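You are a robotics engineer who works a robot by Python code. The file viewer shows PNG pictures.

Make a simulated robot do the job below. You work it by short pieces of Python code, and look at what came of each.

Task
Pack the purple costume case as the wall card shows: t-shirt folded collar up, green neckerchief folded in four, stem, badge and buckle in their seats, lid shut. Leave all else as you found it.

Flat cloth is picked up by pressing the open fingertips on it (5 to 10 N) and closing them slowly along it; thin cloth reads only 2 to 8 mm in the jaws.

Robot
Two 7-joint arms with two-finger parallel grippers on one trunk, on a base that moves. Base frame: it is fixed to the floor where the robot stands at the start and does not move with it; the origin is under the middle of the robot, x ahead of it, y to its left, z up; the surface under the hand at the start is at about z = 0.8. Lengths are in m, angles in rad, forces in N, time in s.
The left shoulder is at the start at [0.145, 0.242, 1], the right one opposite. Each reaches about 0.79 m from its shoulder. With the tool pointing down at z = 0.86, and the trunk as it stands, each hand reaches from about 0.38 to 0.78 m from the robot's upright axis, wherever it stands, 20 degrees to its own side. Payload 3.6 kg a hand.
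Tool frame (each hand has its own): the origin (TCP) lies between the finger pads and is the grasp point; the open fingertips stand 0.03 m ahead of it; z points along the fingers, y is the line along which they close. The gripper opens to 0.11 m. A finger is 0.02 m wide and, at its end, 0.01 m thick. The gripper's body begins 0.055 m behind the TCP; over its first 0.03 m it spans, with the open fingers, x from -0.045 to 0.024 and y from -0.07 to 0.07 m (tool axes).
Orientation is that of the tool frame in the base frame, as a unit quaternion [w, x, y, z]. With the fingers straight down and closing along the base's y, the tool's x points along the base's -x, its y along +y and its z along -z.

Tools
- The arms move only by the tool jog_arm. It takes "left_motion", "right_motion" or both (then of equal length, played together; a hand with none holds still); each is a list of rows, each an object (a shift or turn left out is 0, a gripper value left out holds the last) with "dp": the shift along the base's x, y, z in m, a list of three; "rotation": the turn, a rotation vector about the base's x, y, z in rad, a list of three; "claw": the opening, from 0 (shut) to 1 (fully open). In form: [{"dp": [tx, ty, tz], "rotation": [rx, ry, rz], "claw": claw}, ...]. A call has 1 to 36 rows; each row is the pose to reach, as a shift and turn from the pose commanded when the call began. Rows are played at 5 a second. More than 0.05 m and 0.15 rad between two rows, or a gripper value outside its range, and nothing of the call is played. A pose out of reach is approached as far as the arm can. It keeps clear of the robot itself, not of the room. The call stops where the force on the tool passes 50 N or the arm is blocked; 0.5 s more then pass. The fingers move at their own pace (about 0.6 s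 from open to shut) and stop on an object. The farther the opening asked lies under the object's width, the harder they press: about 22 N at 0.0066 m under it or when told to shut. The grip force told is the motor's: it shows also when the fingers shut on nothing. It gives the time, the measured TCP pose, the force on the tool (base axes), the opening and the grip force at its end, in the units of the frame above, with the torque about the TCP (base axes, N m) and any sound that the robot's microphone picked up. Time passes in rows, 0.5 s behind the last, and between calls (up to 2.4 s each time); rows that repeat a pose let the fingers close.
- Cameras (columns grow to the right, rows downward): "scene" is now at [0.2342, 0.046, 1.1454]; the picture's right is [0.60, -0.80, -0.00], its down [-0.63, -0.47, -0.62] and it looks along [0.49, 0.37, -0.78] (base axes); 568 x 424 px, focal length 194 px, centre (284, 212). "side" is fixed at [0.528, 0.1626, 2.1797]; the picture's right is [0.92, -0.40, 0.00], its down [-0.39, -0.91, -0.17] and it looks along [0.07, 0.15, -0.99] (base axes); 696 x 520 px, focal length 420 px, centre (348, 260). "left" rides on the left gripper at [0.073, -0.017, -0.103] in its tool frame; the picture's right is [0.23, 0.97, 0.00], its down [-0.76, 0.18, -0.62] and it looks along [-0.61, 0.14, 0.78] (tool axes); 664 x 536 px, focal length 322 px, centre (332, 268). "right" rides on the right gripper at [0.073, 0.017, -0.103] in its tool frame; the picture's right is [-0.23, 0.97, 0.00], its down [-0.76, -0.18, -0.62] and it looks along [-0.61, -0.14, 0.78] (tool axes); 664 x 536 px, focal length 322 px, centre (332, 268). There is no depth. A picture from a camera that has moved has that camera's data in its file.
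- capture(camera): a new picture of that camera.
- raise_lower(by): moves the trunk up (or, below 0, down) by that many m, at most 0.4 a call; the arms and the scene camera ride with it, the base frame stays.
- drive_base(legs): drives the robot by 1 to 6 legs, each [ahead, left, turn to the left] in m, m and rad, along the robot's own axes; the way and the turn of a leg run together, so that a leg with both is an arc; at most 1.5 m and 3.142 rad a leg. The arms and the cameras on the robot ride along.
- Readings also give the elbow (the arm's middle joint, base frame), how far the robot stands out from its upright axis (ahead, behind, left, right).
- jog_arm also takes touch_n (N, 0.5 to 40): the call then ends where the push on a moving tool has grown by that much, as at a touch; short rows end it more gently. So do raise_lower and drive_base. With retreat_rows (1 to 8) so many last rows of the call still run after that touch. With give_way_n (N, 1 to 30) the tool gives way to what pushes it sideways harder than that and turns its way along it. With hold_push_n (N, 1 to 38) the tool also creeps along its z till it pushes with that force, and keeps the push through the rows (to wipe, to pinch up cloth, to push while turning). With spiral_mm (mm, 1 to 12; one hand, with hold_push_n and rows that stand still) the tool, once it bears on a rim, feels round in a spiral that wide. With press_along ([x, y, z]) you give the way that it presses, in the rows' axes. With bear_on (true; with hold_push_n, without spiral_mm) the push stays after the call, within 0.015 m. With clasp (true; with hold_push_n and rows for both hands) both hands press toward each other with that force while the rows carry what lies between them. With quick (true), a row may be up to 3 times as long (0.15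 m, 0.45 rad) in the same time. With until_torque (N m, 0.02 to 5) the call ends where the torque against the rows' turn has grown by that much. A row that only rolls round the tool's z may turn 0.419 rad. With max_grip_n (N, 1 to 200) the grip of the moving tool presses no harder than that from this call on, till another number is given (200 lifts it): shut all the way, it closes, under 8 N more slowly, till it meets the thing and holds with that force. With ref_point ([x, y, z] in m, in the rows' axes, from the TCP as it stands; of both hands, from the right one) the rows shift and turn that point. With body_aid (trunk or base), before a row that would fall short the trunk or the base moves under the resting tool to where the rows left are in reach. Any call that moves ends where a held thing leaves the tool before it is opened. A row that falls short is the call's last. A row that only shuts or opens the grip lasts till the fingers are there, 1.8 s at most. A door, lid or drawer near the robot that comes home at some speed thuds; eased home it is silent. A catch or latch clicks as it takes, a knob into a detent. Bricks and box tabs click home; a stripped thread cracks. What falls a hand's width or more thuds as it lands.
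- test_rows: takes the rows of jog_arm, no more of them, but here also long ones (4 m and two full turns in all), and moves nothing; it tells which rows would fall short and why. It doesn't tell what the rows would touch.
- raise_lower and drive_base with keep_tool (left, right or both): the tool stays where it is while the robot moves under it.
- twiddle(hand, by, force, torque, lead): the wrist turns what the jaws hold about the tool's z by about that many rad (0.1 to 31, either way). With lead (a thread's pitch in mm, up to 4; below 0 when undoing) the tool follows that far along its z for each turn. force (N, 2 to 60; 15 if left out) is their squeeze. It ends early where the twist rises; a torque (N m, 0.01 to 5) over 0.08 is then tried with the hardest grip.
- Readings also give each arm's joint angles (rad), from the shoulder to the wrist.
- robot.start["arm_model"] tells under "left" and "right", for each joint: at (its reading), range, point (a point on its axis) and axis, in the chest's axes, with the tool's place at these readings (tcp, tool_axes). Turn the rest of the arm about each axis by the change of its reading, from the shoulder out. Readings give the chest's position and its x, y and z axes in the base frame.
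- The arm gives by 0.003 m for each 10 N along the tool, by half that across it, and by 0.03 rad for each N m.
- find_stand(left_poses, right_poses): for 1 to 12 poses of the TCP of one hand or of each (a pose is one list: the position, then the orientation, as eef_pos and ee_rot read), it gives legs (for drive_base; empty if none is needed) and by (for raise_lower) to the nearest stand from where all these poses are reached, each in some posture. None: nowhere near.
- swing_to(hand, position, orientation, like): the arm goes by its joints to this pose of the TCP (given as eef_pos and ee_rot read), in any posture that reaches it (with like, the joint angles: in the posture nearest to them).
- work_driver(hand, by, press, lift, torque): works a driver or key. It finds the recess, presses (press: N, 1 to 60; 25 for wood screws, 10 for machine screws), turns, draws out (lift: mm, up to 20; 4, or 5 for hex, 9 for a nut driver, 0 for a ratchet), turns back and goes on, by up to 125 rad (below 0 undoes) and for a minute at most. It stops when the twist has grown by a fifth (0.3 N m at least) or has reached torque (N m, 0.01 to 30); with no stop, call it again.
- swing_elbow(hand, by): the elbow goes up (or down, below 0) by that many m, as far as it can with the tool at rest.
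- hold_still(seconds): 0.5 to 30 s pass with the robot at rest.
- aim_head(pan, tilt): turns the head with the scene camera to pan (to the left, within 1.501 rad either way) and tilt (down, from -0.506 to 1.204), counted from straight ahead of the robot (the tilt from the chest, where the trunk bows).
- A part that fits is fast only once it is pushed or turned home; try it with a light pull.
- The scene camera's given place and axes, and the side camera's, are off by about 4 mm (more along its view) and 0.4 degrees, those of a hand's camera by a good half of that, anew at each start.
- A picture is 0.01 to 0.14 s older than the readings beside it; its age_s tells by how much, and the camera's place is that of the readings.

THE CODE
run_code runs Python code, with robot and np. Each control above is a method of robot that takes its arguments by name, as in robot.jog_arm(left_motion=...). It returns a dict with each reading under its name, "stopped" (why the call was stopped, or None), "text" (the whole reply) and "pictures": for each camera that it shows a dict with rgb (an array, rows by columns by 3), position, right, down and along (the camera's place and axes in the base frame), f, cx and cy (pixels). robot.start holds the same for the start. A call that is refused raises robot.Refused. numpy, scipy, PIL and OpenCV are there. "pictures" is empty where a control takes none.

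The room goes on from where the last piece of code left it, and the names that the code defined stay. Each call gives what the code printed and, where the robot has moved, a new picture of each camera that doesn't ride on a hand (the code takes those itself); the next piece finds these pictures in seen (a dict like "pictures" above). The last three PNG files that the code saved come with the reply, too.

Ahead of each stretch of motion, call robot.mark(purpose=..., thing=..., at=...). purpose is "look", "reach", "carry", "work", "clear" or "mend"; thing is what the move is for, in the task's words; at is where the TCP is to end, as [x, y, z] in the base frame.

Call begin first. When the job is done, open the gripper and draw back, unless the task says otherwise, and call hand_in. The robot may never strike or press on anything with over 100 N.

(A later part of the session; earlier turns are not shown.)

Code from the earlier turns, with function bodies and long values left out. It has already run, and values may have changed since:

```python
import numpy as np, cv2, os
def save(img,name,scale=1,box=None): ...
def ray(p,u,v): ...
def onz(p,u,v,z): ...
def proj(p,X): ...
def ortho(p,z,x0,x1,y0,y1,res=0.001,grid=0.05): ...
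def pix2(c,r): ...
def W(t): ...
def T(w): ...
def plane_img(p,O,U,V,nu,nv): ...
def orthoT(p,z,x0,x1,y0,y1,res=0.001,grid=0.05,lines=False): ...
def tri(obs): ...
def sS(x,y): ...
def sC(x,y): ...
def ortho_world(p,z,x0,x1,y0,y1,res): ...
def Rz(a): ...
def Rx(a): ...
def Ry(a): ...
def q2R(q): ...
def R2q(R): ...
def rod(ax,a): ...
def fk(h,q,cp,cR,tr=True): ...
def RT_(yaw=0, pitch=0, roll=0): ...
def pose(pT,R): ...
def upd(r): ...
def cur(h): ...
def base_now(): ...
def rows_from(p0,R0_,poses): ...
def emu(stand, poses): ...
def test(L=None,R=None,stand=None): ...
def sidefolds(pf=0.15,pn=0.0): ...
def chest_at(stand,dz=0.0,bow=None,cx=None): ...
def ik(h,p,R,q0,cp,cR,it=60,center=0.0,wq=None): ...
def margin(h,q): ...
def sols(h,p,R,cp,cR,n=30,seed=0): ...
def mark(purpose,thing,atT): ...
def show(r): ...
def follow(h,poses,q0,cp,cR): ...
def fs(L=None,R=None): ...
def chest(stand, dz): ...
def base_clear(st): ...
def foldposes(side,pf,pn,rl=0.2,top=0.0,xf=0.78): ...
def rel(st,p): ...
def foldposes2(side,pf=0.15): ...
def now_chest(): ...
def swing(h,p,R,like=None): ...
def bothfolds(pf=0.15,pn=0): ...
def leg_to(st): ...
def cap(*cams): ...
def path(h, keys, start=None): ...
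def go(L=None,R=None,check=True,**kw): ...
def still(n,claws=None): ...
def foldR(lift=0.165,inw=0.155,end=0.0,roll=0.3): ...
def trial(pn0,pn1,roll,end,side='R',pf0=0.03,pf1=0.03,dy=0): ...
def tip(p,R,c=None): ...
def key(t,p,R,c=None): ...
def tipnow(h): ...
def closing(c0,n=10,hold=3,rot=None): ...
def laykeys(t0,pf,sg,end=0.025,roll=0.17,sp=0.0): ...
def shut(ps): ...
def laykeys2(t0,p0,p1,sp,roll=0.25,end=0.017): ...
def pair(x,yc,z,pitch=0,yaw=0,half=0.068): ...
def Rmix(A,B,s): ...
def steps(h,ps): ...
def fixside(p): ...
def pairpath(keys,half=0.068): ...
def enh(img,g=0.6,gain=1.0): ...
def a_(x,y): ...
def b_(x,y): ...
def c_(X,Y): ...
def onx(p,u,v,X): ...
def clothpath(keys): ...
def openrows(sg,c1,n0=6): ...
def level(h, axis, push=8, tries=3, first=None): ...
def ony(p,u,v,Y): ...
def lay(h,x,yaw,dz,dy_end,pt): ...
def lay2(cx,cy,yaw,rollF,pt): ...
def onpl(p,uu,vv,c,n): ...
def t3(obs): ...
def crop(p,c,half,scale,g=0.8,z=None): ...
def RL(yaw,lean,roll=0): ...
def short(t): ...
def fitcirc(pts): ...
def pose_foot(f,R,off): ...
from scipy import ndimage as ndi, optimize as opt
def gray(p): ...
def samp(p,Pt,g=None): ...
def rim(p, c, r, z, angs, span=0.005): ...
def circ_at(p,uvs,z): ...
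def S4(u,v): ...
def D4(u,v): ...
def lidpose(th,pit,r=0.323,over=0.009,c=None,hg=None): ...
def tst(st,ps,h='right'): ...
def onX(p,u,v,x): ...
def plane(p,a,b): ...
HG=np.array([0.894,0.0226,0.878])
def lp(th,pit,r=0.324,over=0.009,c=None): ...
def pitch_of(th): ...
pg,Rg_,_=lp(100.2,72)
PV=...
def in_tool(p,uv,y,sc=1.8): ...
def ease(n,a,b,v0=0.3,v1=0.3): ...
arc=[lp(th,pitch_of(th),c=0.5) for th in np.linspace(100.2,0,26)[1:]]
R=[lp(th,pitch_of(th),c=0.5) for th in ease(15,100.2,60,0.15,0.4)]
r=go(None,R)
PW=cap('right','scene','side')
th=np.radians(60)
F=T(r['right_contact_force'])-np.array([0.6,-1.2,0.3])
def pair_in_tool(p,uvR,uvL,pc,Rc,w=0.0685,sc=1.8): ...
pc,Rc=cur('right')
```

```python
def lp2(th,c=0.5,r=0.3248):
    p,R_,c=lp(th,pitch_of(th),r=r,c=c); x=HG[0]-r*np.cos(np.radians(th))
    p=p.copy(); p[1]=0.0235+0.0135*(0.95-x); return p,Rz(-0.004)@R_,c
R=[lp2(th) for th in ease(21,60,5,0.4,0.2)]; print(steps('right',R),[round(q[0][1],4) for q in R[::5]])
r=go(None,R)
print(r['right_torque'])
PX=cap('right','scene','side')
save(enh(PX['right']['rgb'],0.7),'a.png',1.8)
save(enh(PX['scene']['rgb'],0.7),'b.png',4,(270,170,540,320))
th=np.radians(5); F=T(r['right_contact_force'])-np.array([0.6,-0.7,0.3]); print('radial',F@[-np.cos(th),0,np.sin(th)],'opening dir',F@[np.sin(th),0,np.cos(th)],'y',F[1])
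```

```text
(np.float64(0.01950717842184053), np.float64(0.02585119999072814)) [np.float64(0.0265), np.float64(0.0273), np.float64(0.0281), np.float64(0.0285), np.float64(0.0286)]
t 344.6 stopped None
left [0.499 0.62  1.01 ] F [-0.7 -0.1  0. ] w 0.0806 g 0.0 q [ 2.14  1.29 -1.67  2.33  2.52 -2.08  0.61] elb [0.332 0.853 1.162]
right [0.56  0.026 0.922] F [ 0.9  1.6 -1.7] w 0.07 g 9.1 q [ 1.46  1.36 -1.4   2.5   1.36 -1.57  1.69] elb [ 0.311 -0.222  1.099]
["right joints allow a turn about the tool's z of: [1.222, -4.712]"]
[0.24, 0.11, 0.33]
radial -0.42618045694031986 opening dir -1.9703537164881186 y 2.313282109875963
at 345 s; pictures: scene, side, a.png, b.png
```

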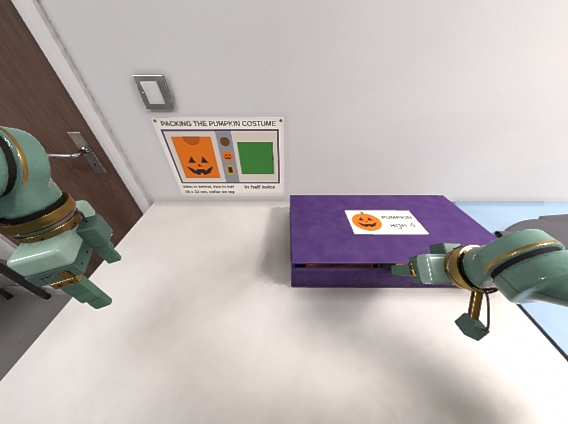

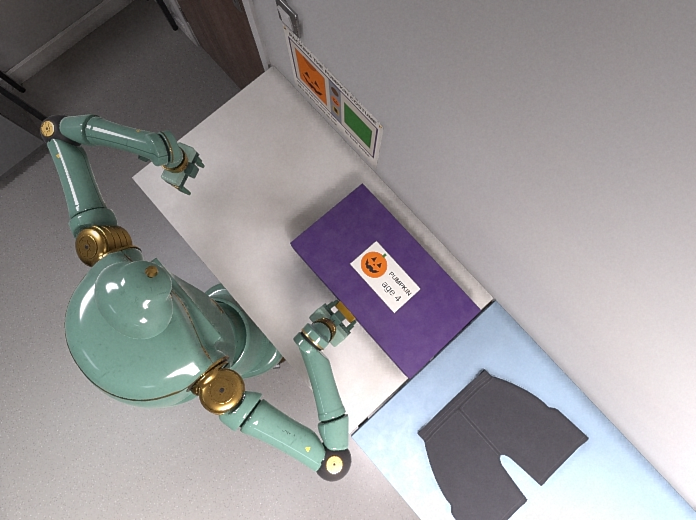

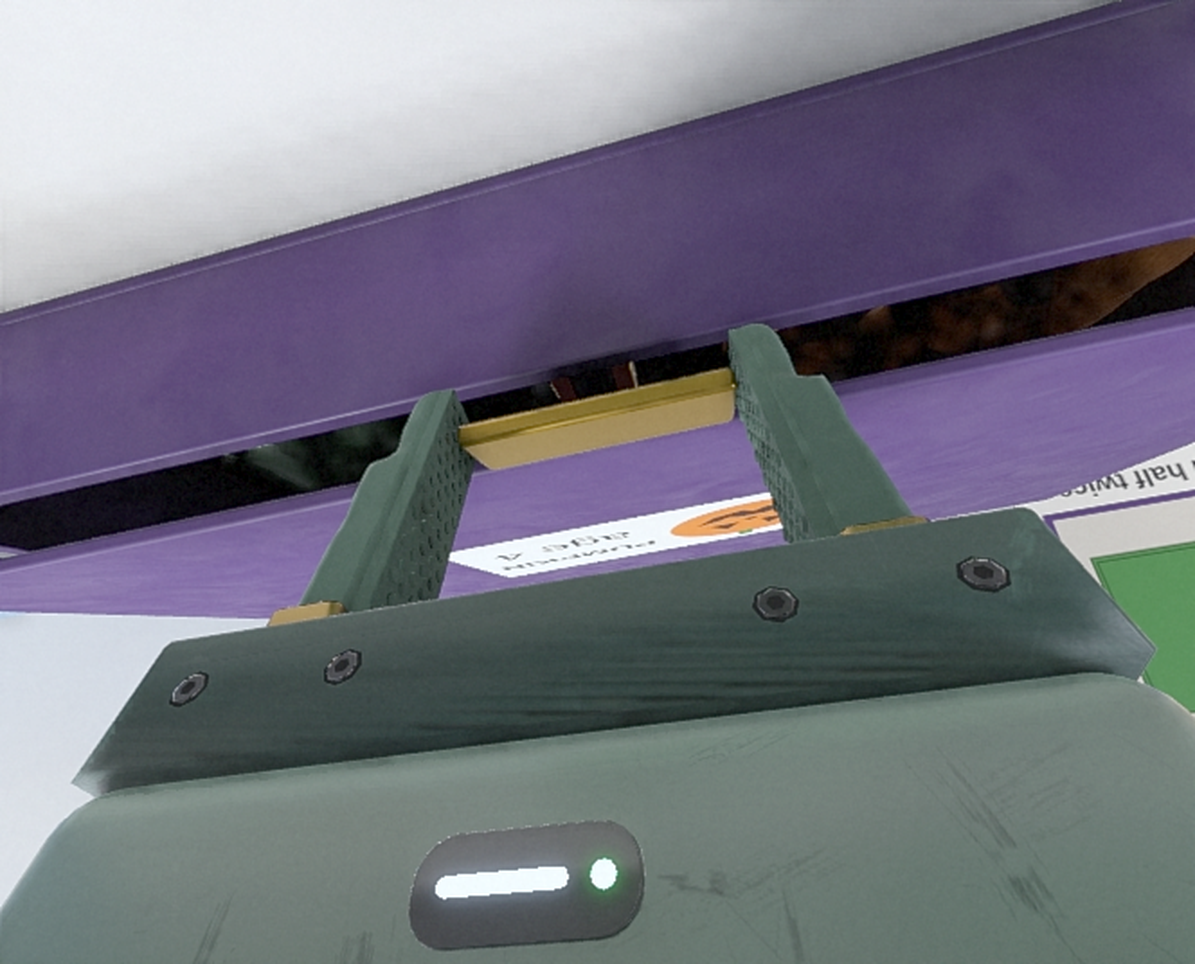

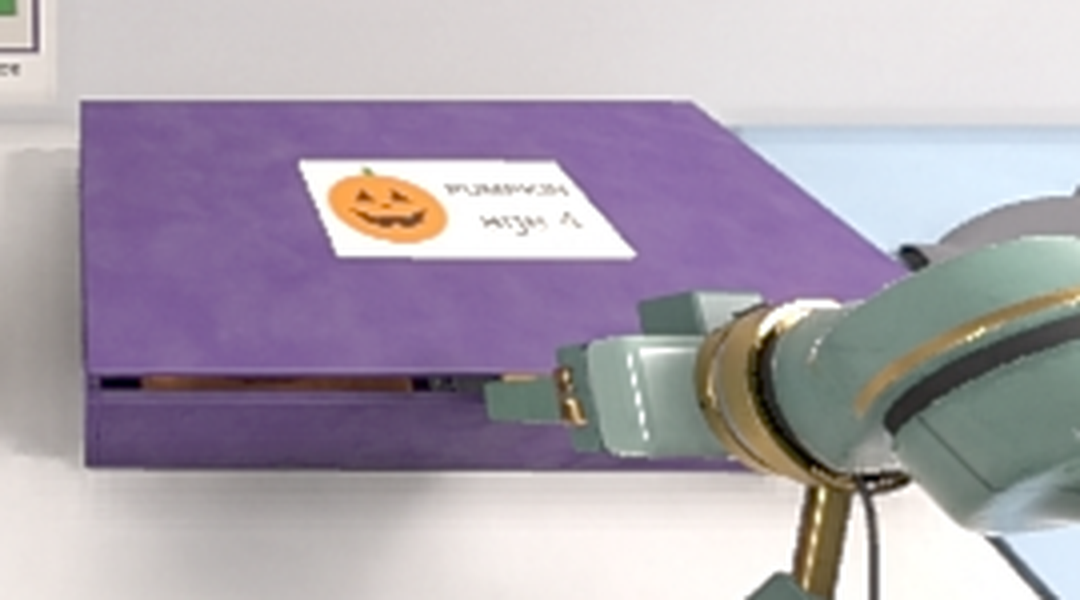

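```python
pc,Rc=cur('right')
R=[(pc+[-0.001*min(1,dz/0.015),0.0005,-dz],Rc,0.5) for dz in (0.004,0.008,0.012,0.016,0.019,0.022,0.025,0.028,0.031,0.034)]
r=go(None,R,touch_n=5)
print(r['right_torque'],tipnow('right'))
PY=cap('right','scene','side')
save(enh(PY['right']['rgb'],0.7),'a.png',1.8)
save(enh(PY['scene']['rgb'],0.7),'b.png',4,(270,170,540,320))
```

```text
t 346.8 stopped stopped in row 9 (right hand): the force on the tool changed by as much as was asked; the commanded pose now lies on the row's line, as far along as the tool got
left [0.499 0.62  1.01 ] F [-0.5 -0.   0.1] w 0.0806 g 0.2 q [ 2.14  1.29 -1.67  2.33  2.52 -2.08  0.61] elb [0.332 0.853 1.162]
right [0.559 0.026 0.9  ] F [-2.2 -0.1 -1.8] w 0.07 g 9.0 q [ 1.39  1.35 -1.43  2.48  1.25 -1.52  1.69] elb [ 0.312 -0.221  1.091]
["right joints allow a turn about the tool's z of: [1.222, -4.712]", "stopped in row 9 (right hand): the force on the tool changed by as much as was asked; the commanded pose now lies on the row's line, as far along as the tool got"]
[0.1, 0.11, 0.13] [0.575 0.026 0.874]
at 347 s; pictures: scene, side, a.png, b.png
```

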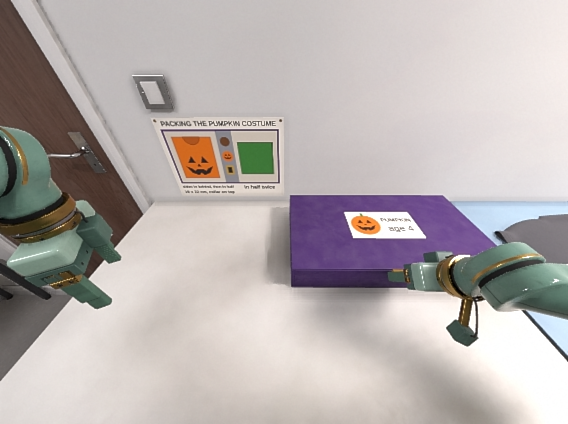

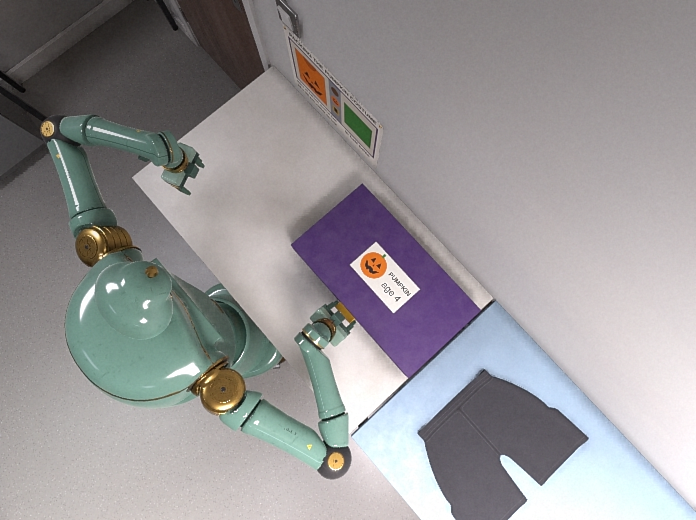

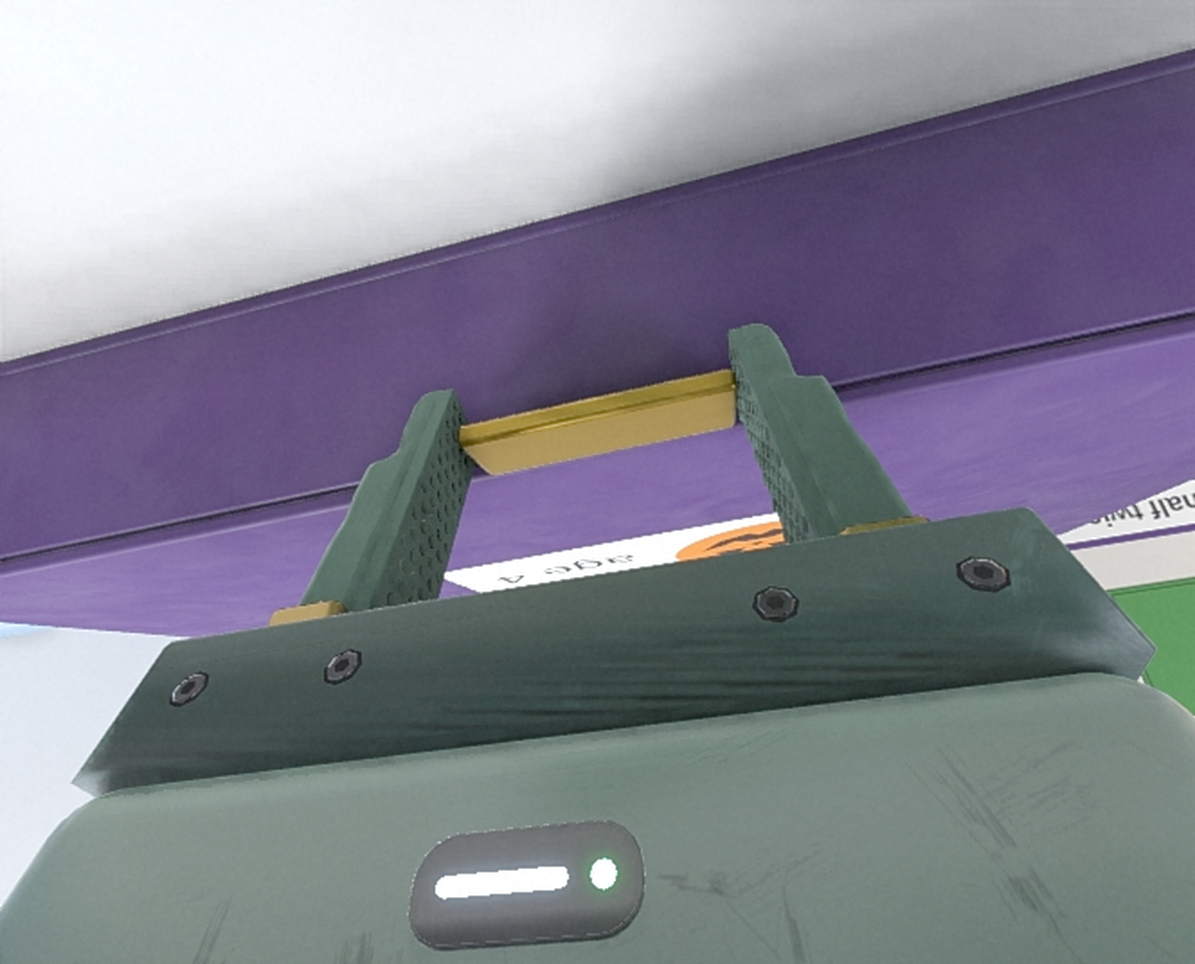

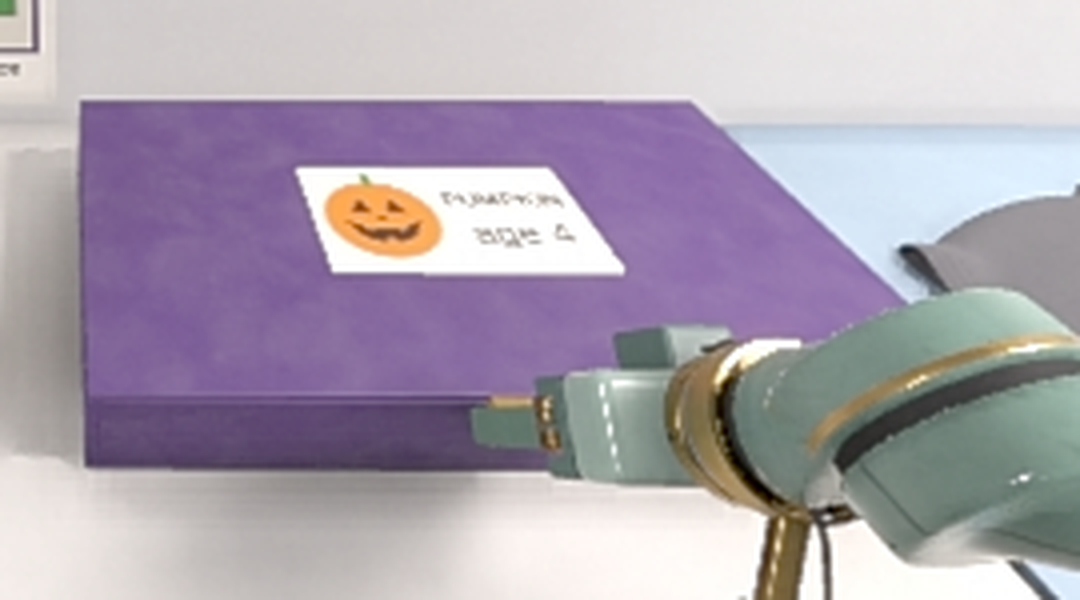

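```python
pc,Rc=cur('right'); tp=tipnow('right')
R=[(pc+[0,0,-0.0007],Rc,0.72),(pc+[0,0,-0.0007],Rc,0.82),(pc,Rc,0.9)]
R2=path('right',[key(4,tp+[-0.02,0,0.035],RT_(0,0.4),0.95),key(11,[0.52,-0.03,0.99],RT_(0,0.0),1.0)])
R+=[(p,Rr,max(c,0.9)) for p,Rr,c in R2]; print(steps('right',R))
mark('clear','lid',R[-1][0])
r=go(None,R,max_grip_n=200)
if r:
    PZ=cap('right','left','scene','side')
    save(enh(PZ['right']['rgb'],0.7),'a.png',1.8)
    save(enh(PZ['scene']['rgb'],0.7),'b.png',4,(270,170,540,320))
    a=orthoT(fixside(PZ['side']),0.88,0.3,1.0,-0.9,0.9,0.0015,0.1); b=orthoT(fixside(robot.start['pictures']['side']),0.88,0.3,1.0,-0.9,0.9,0.0015,0.1)
    save(np.vstack([a,b]),'c.png')
```

```text
(np.float64(0.01882297331079629), np.float64(0.07177709830913623))
t 350.7 stopped None
left [0.499 0.62  1.01 ] F [-0.7  0.   0. ] w 0.0806 g 0.1 q [ 2.14  1.29 -1.67  2.33  2.52 -2.08  0.61] elb [0.332 0.853 1.162]
right [ 0.52  -0.031  1.021] F [ 0.6 -0.5  0.3] w 0.1078 g 0.1 q [ 1.85  1.35 -1.33  2.18  2.59 -2.28  1.68] elb [ 0.314 -0.221  1.137]
["right joints allow a turn about the tool's z of: [1.396, -5.061]"]
at 351 s; pictures: scene, side, a.png, b.png, c.png
```

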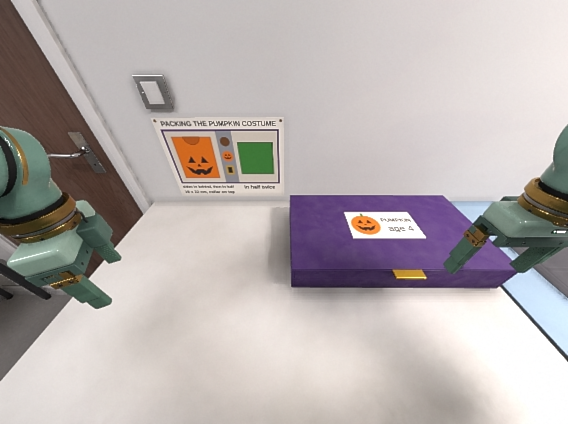

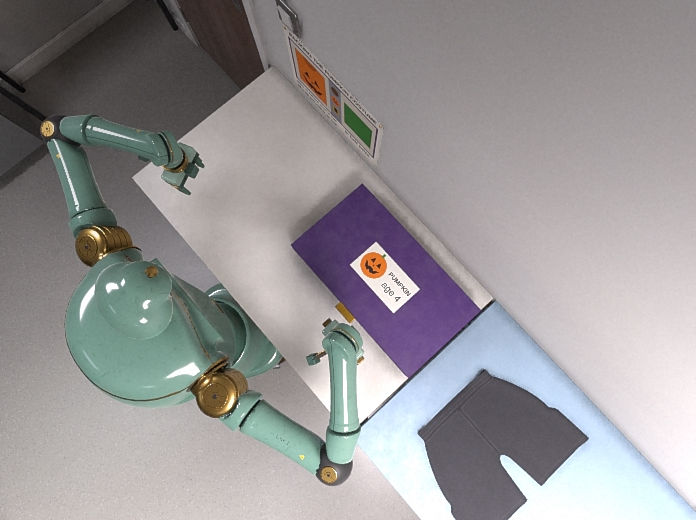

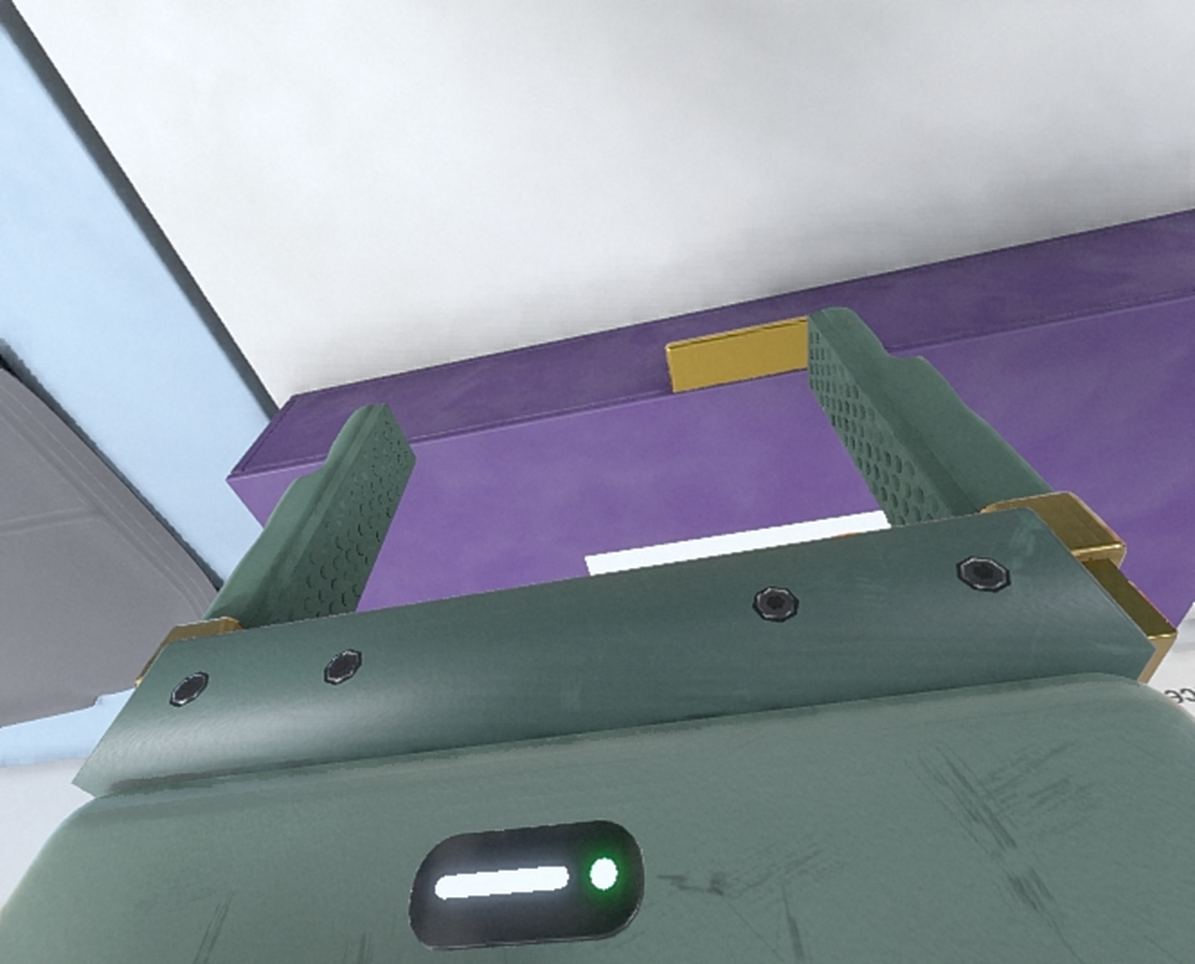

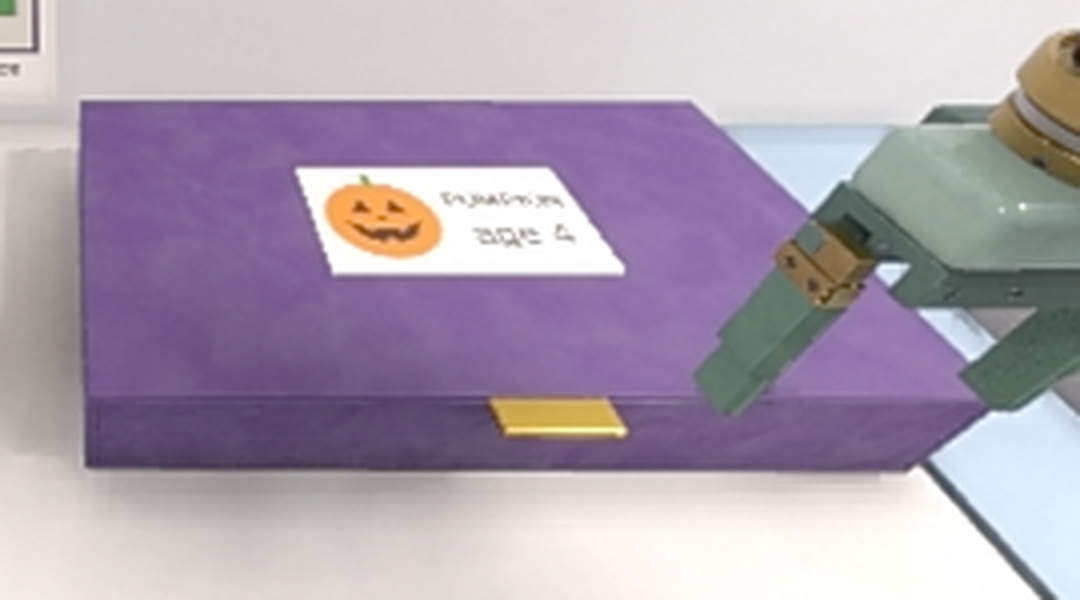

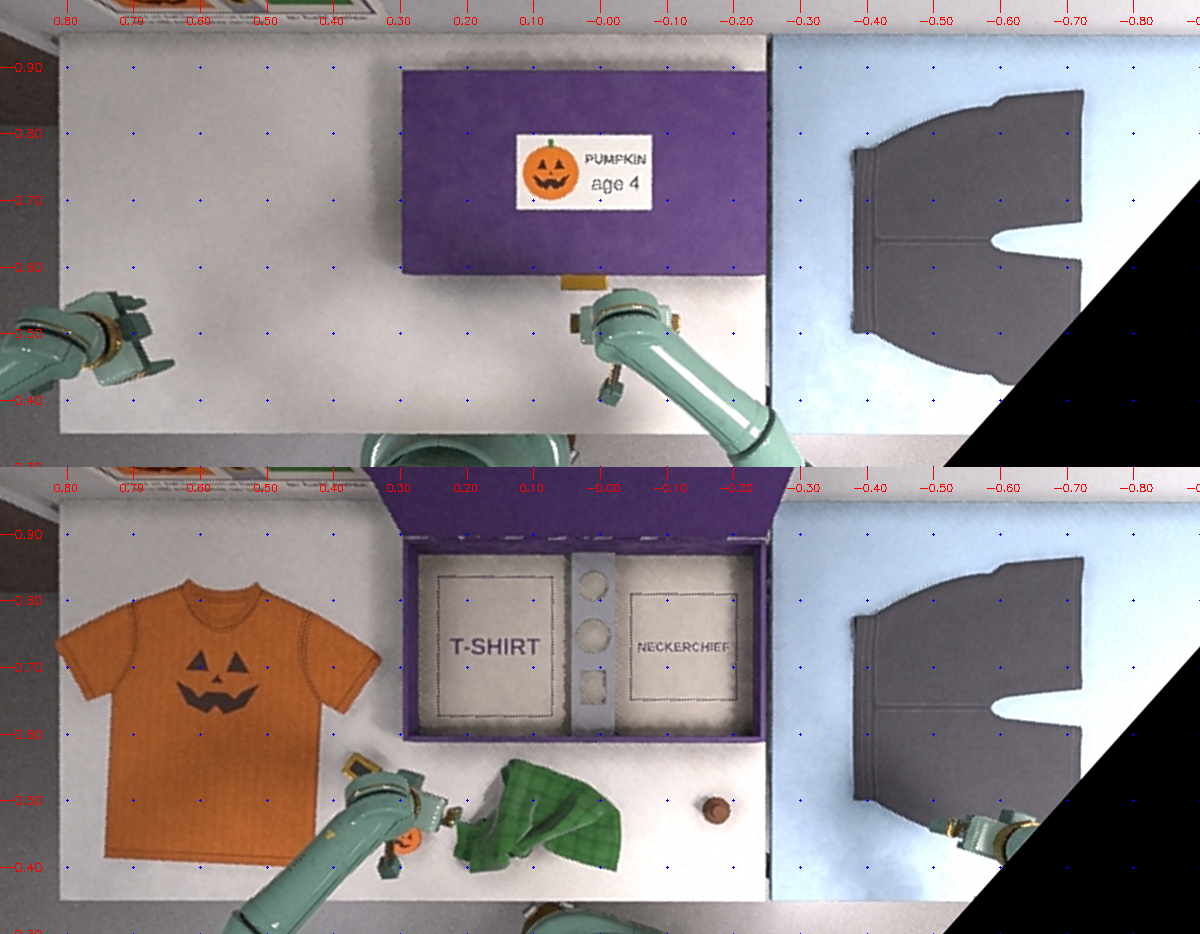

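Request:
hand_in()

```text
Handed in.
```

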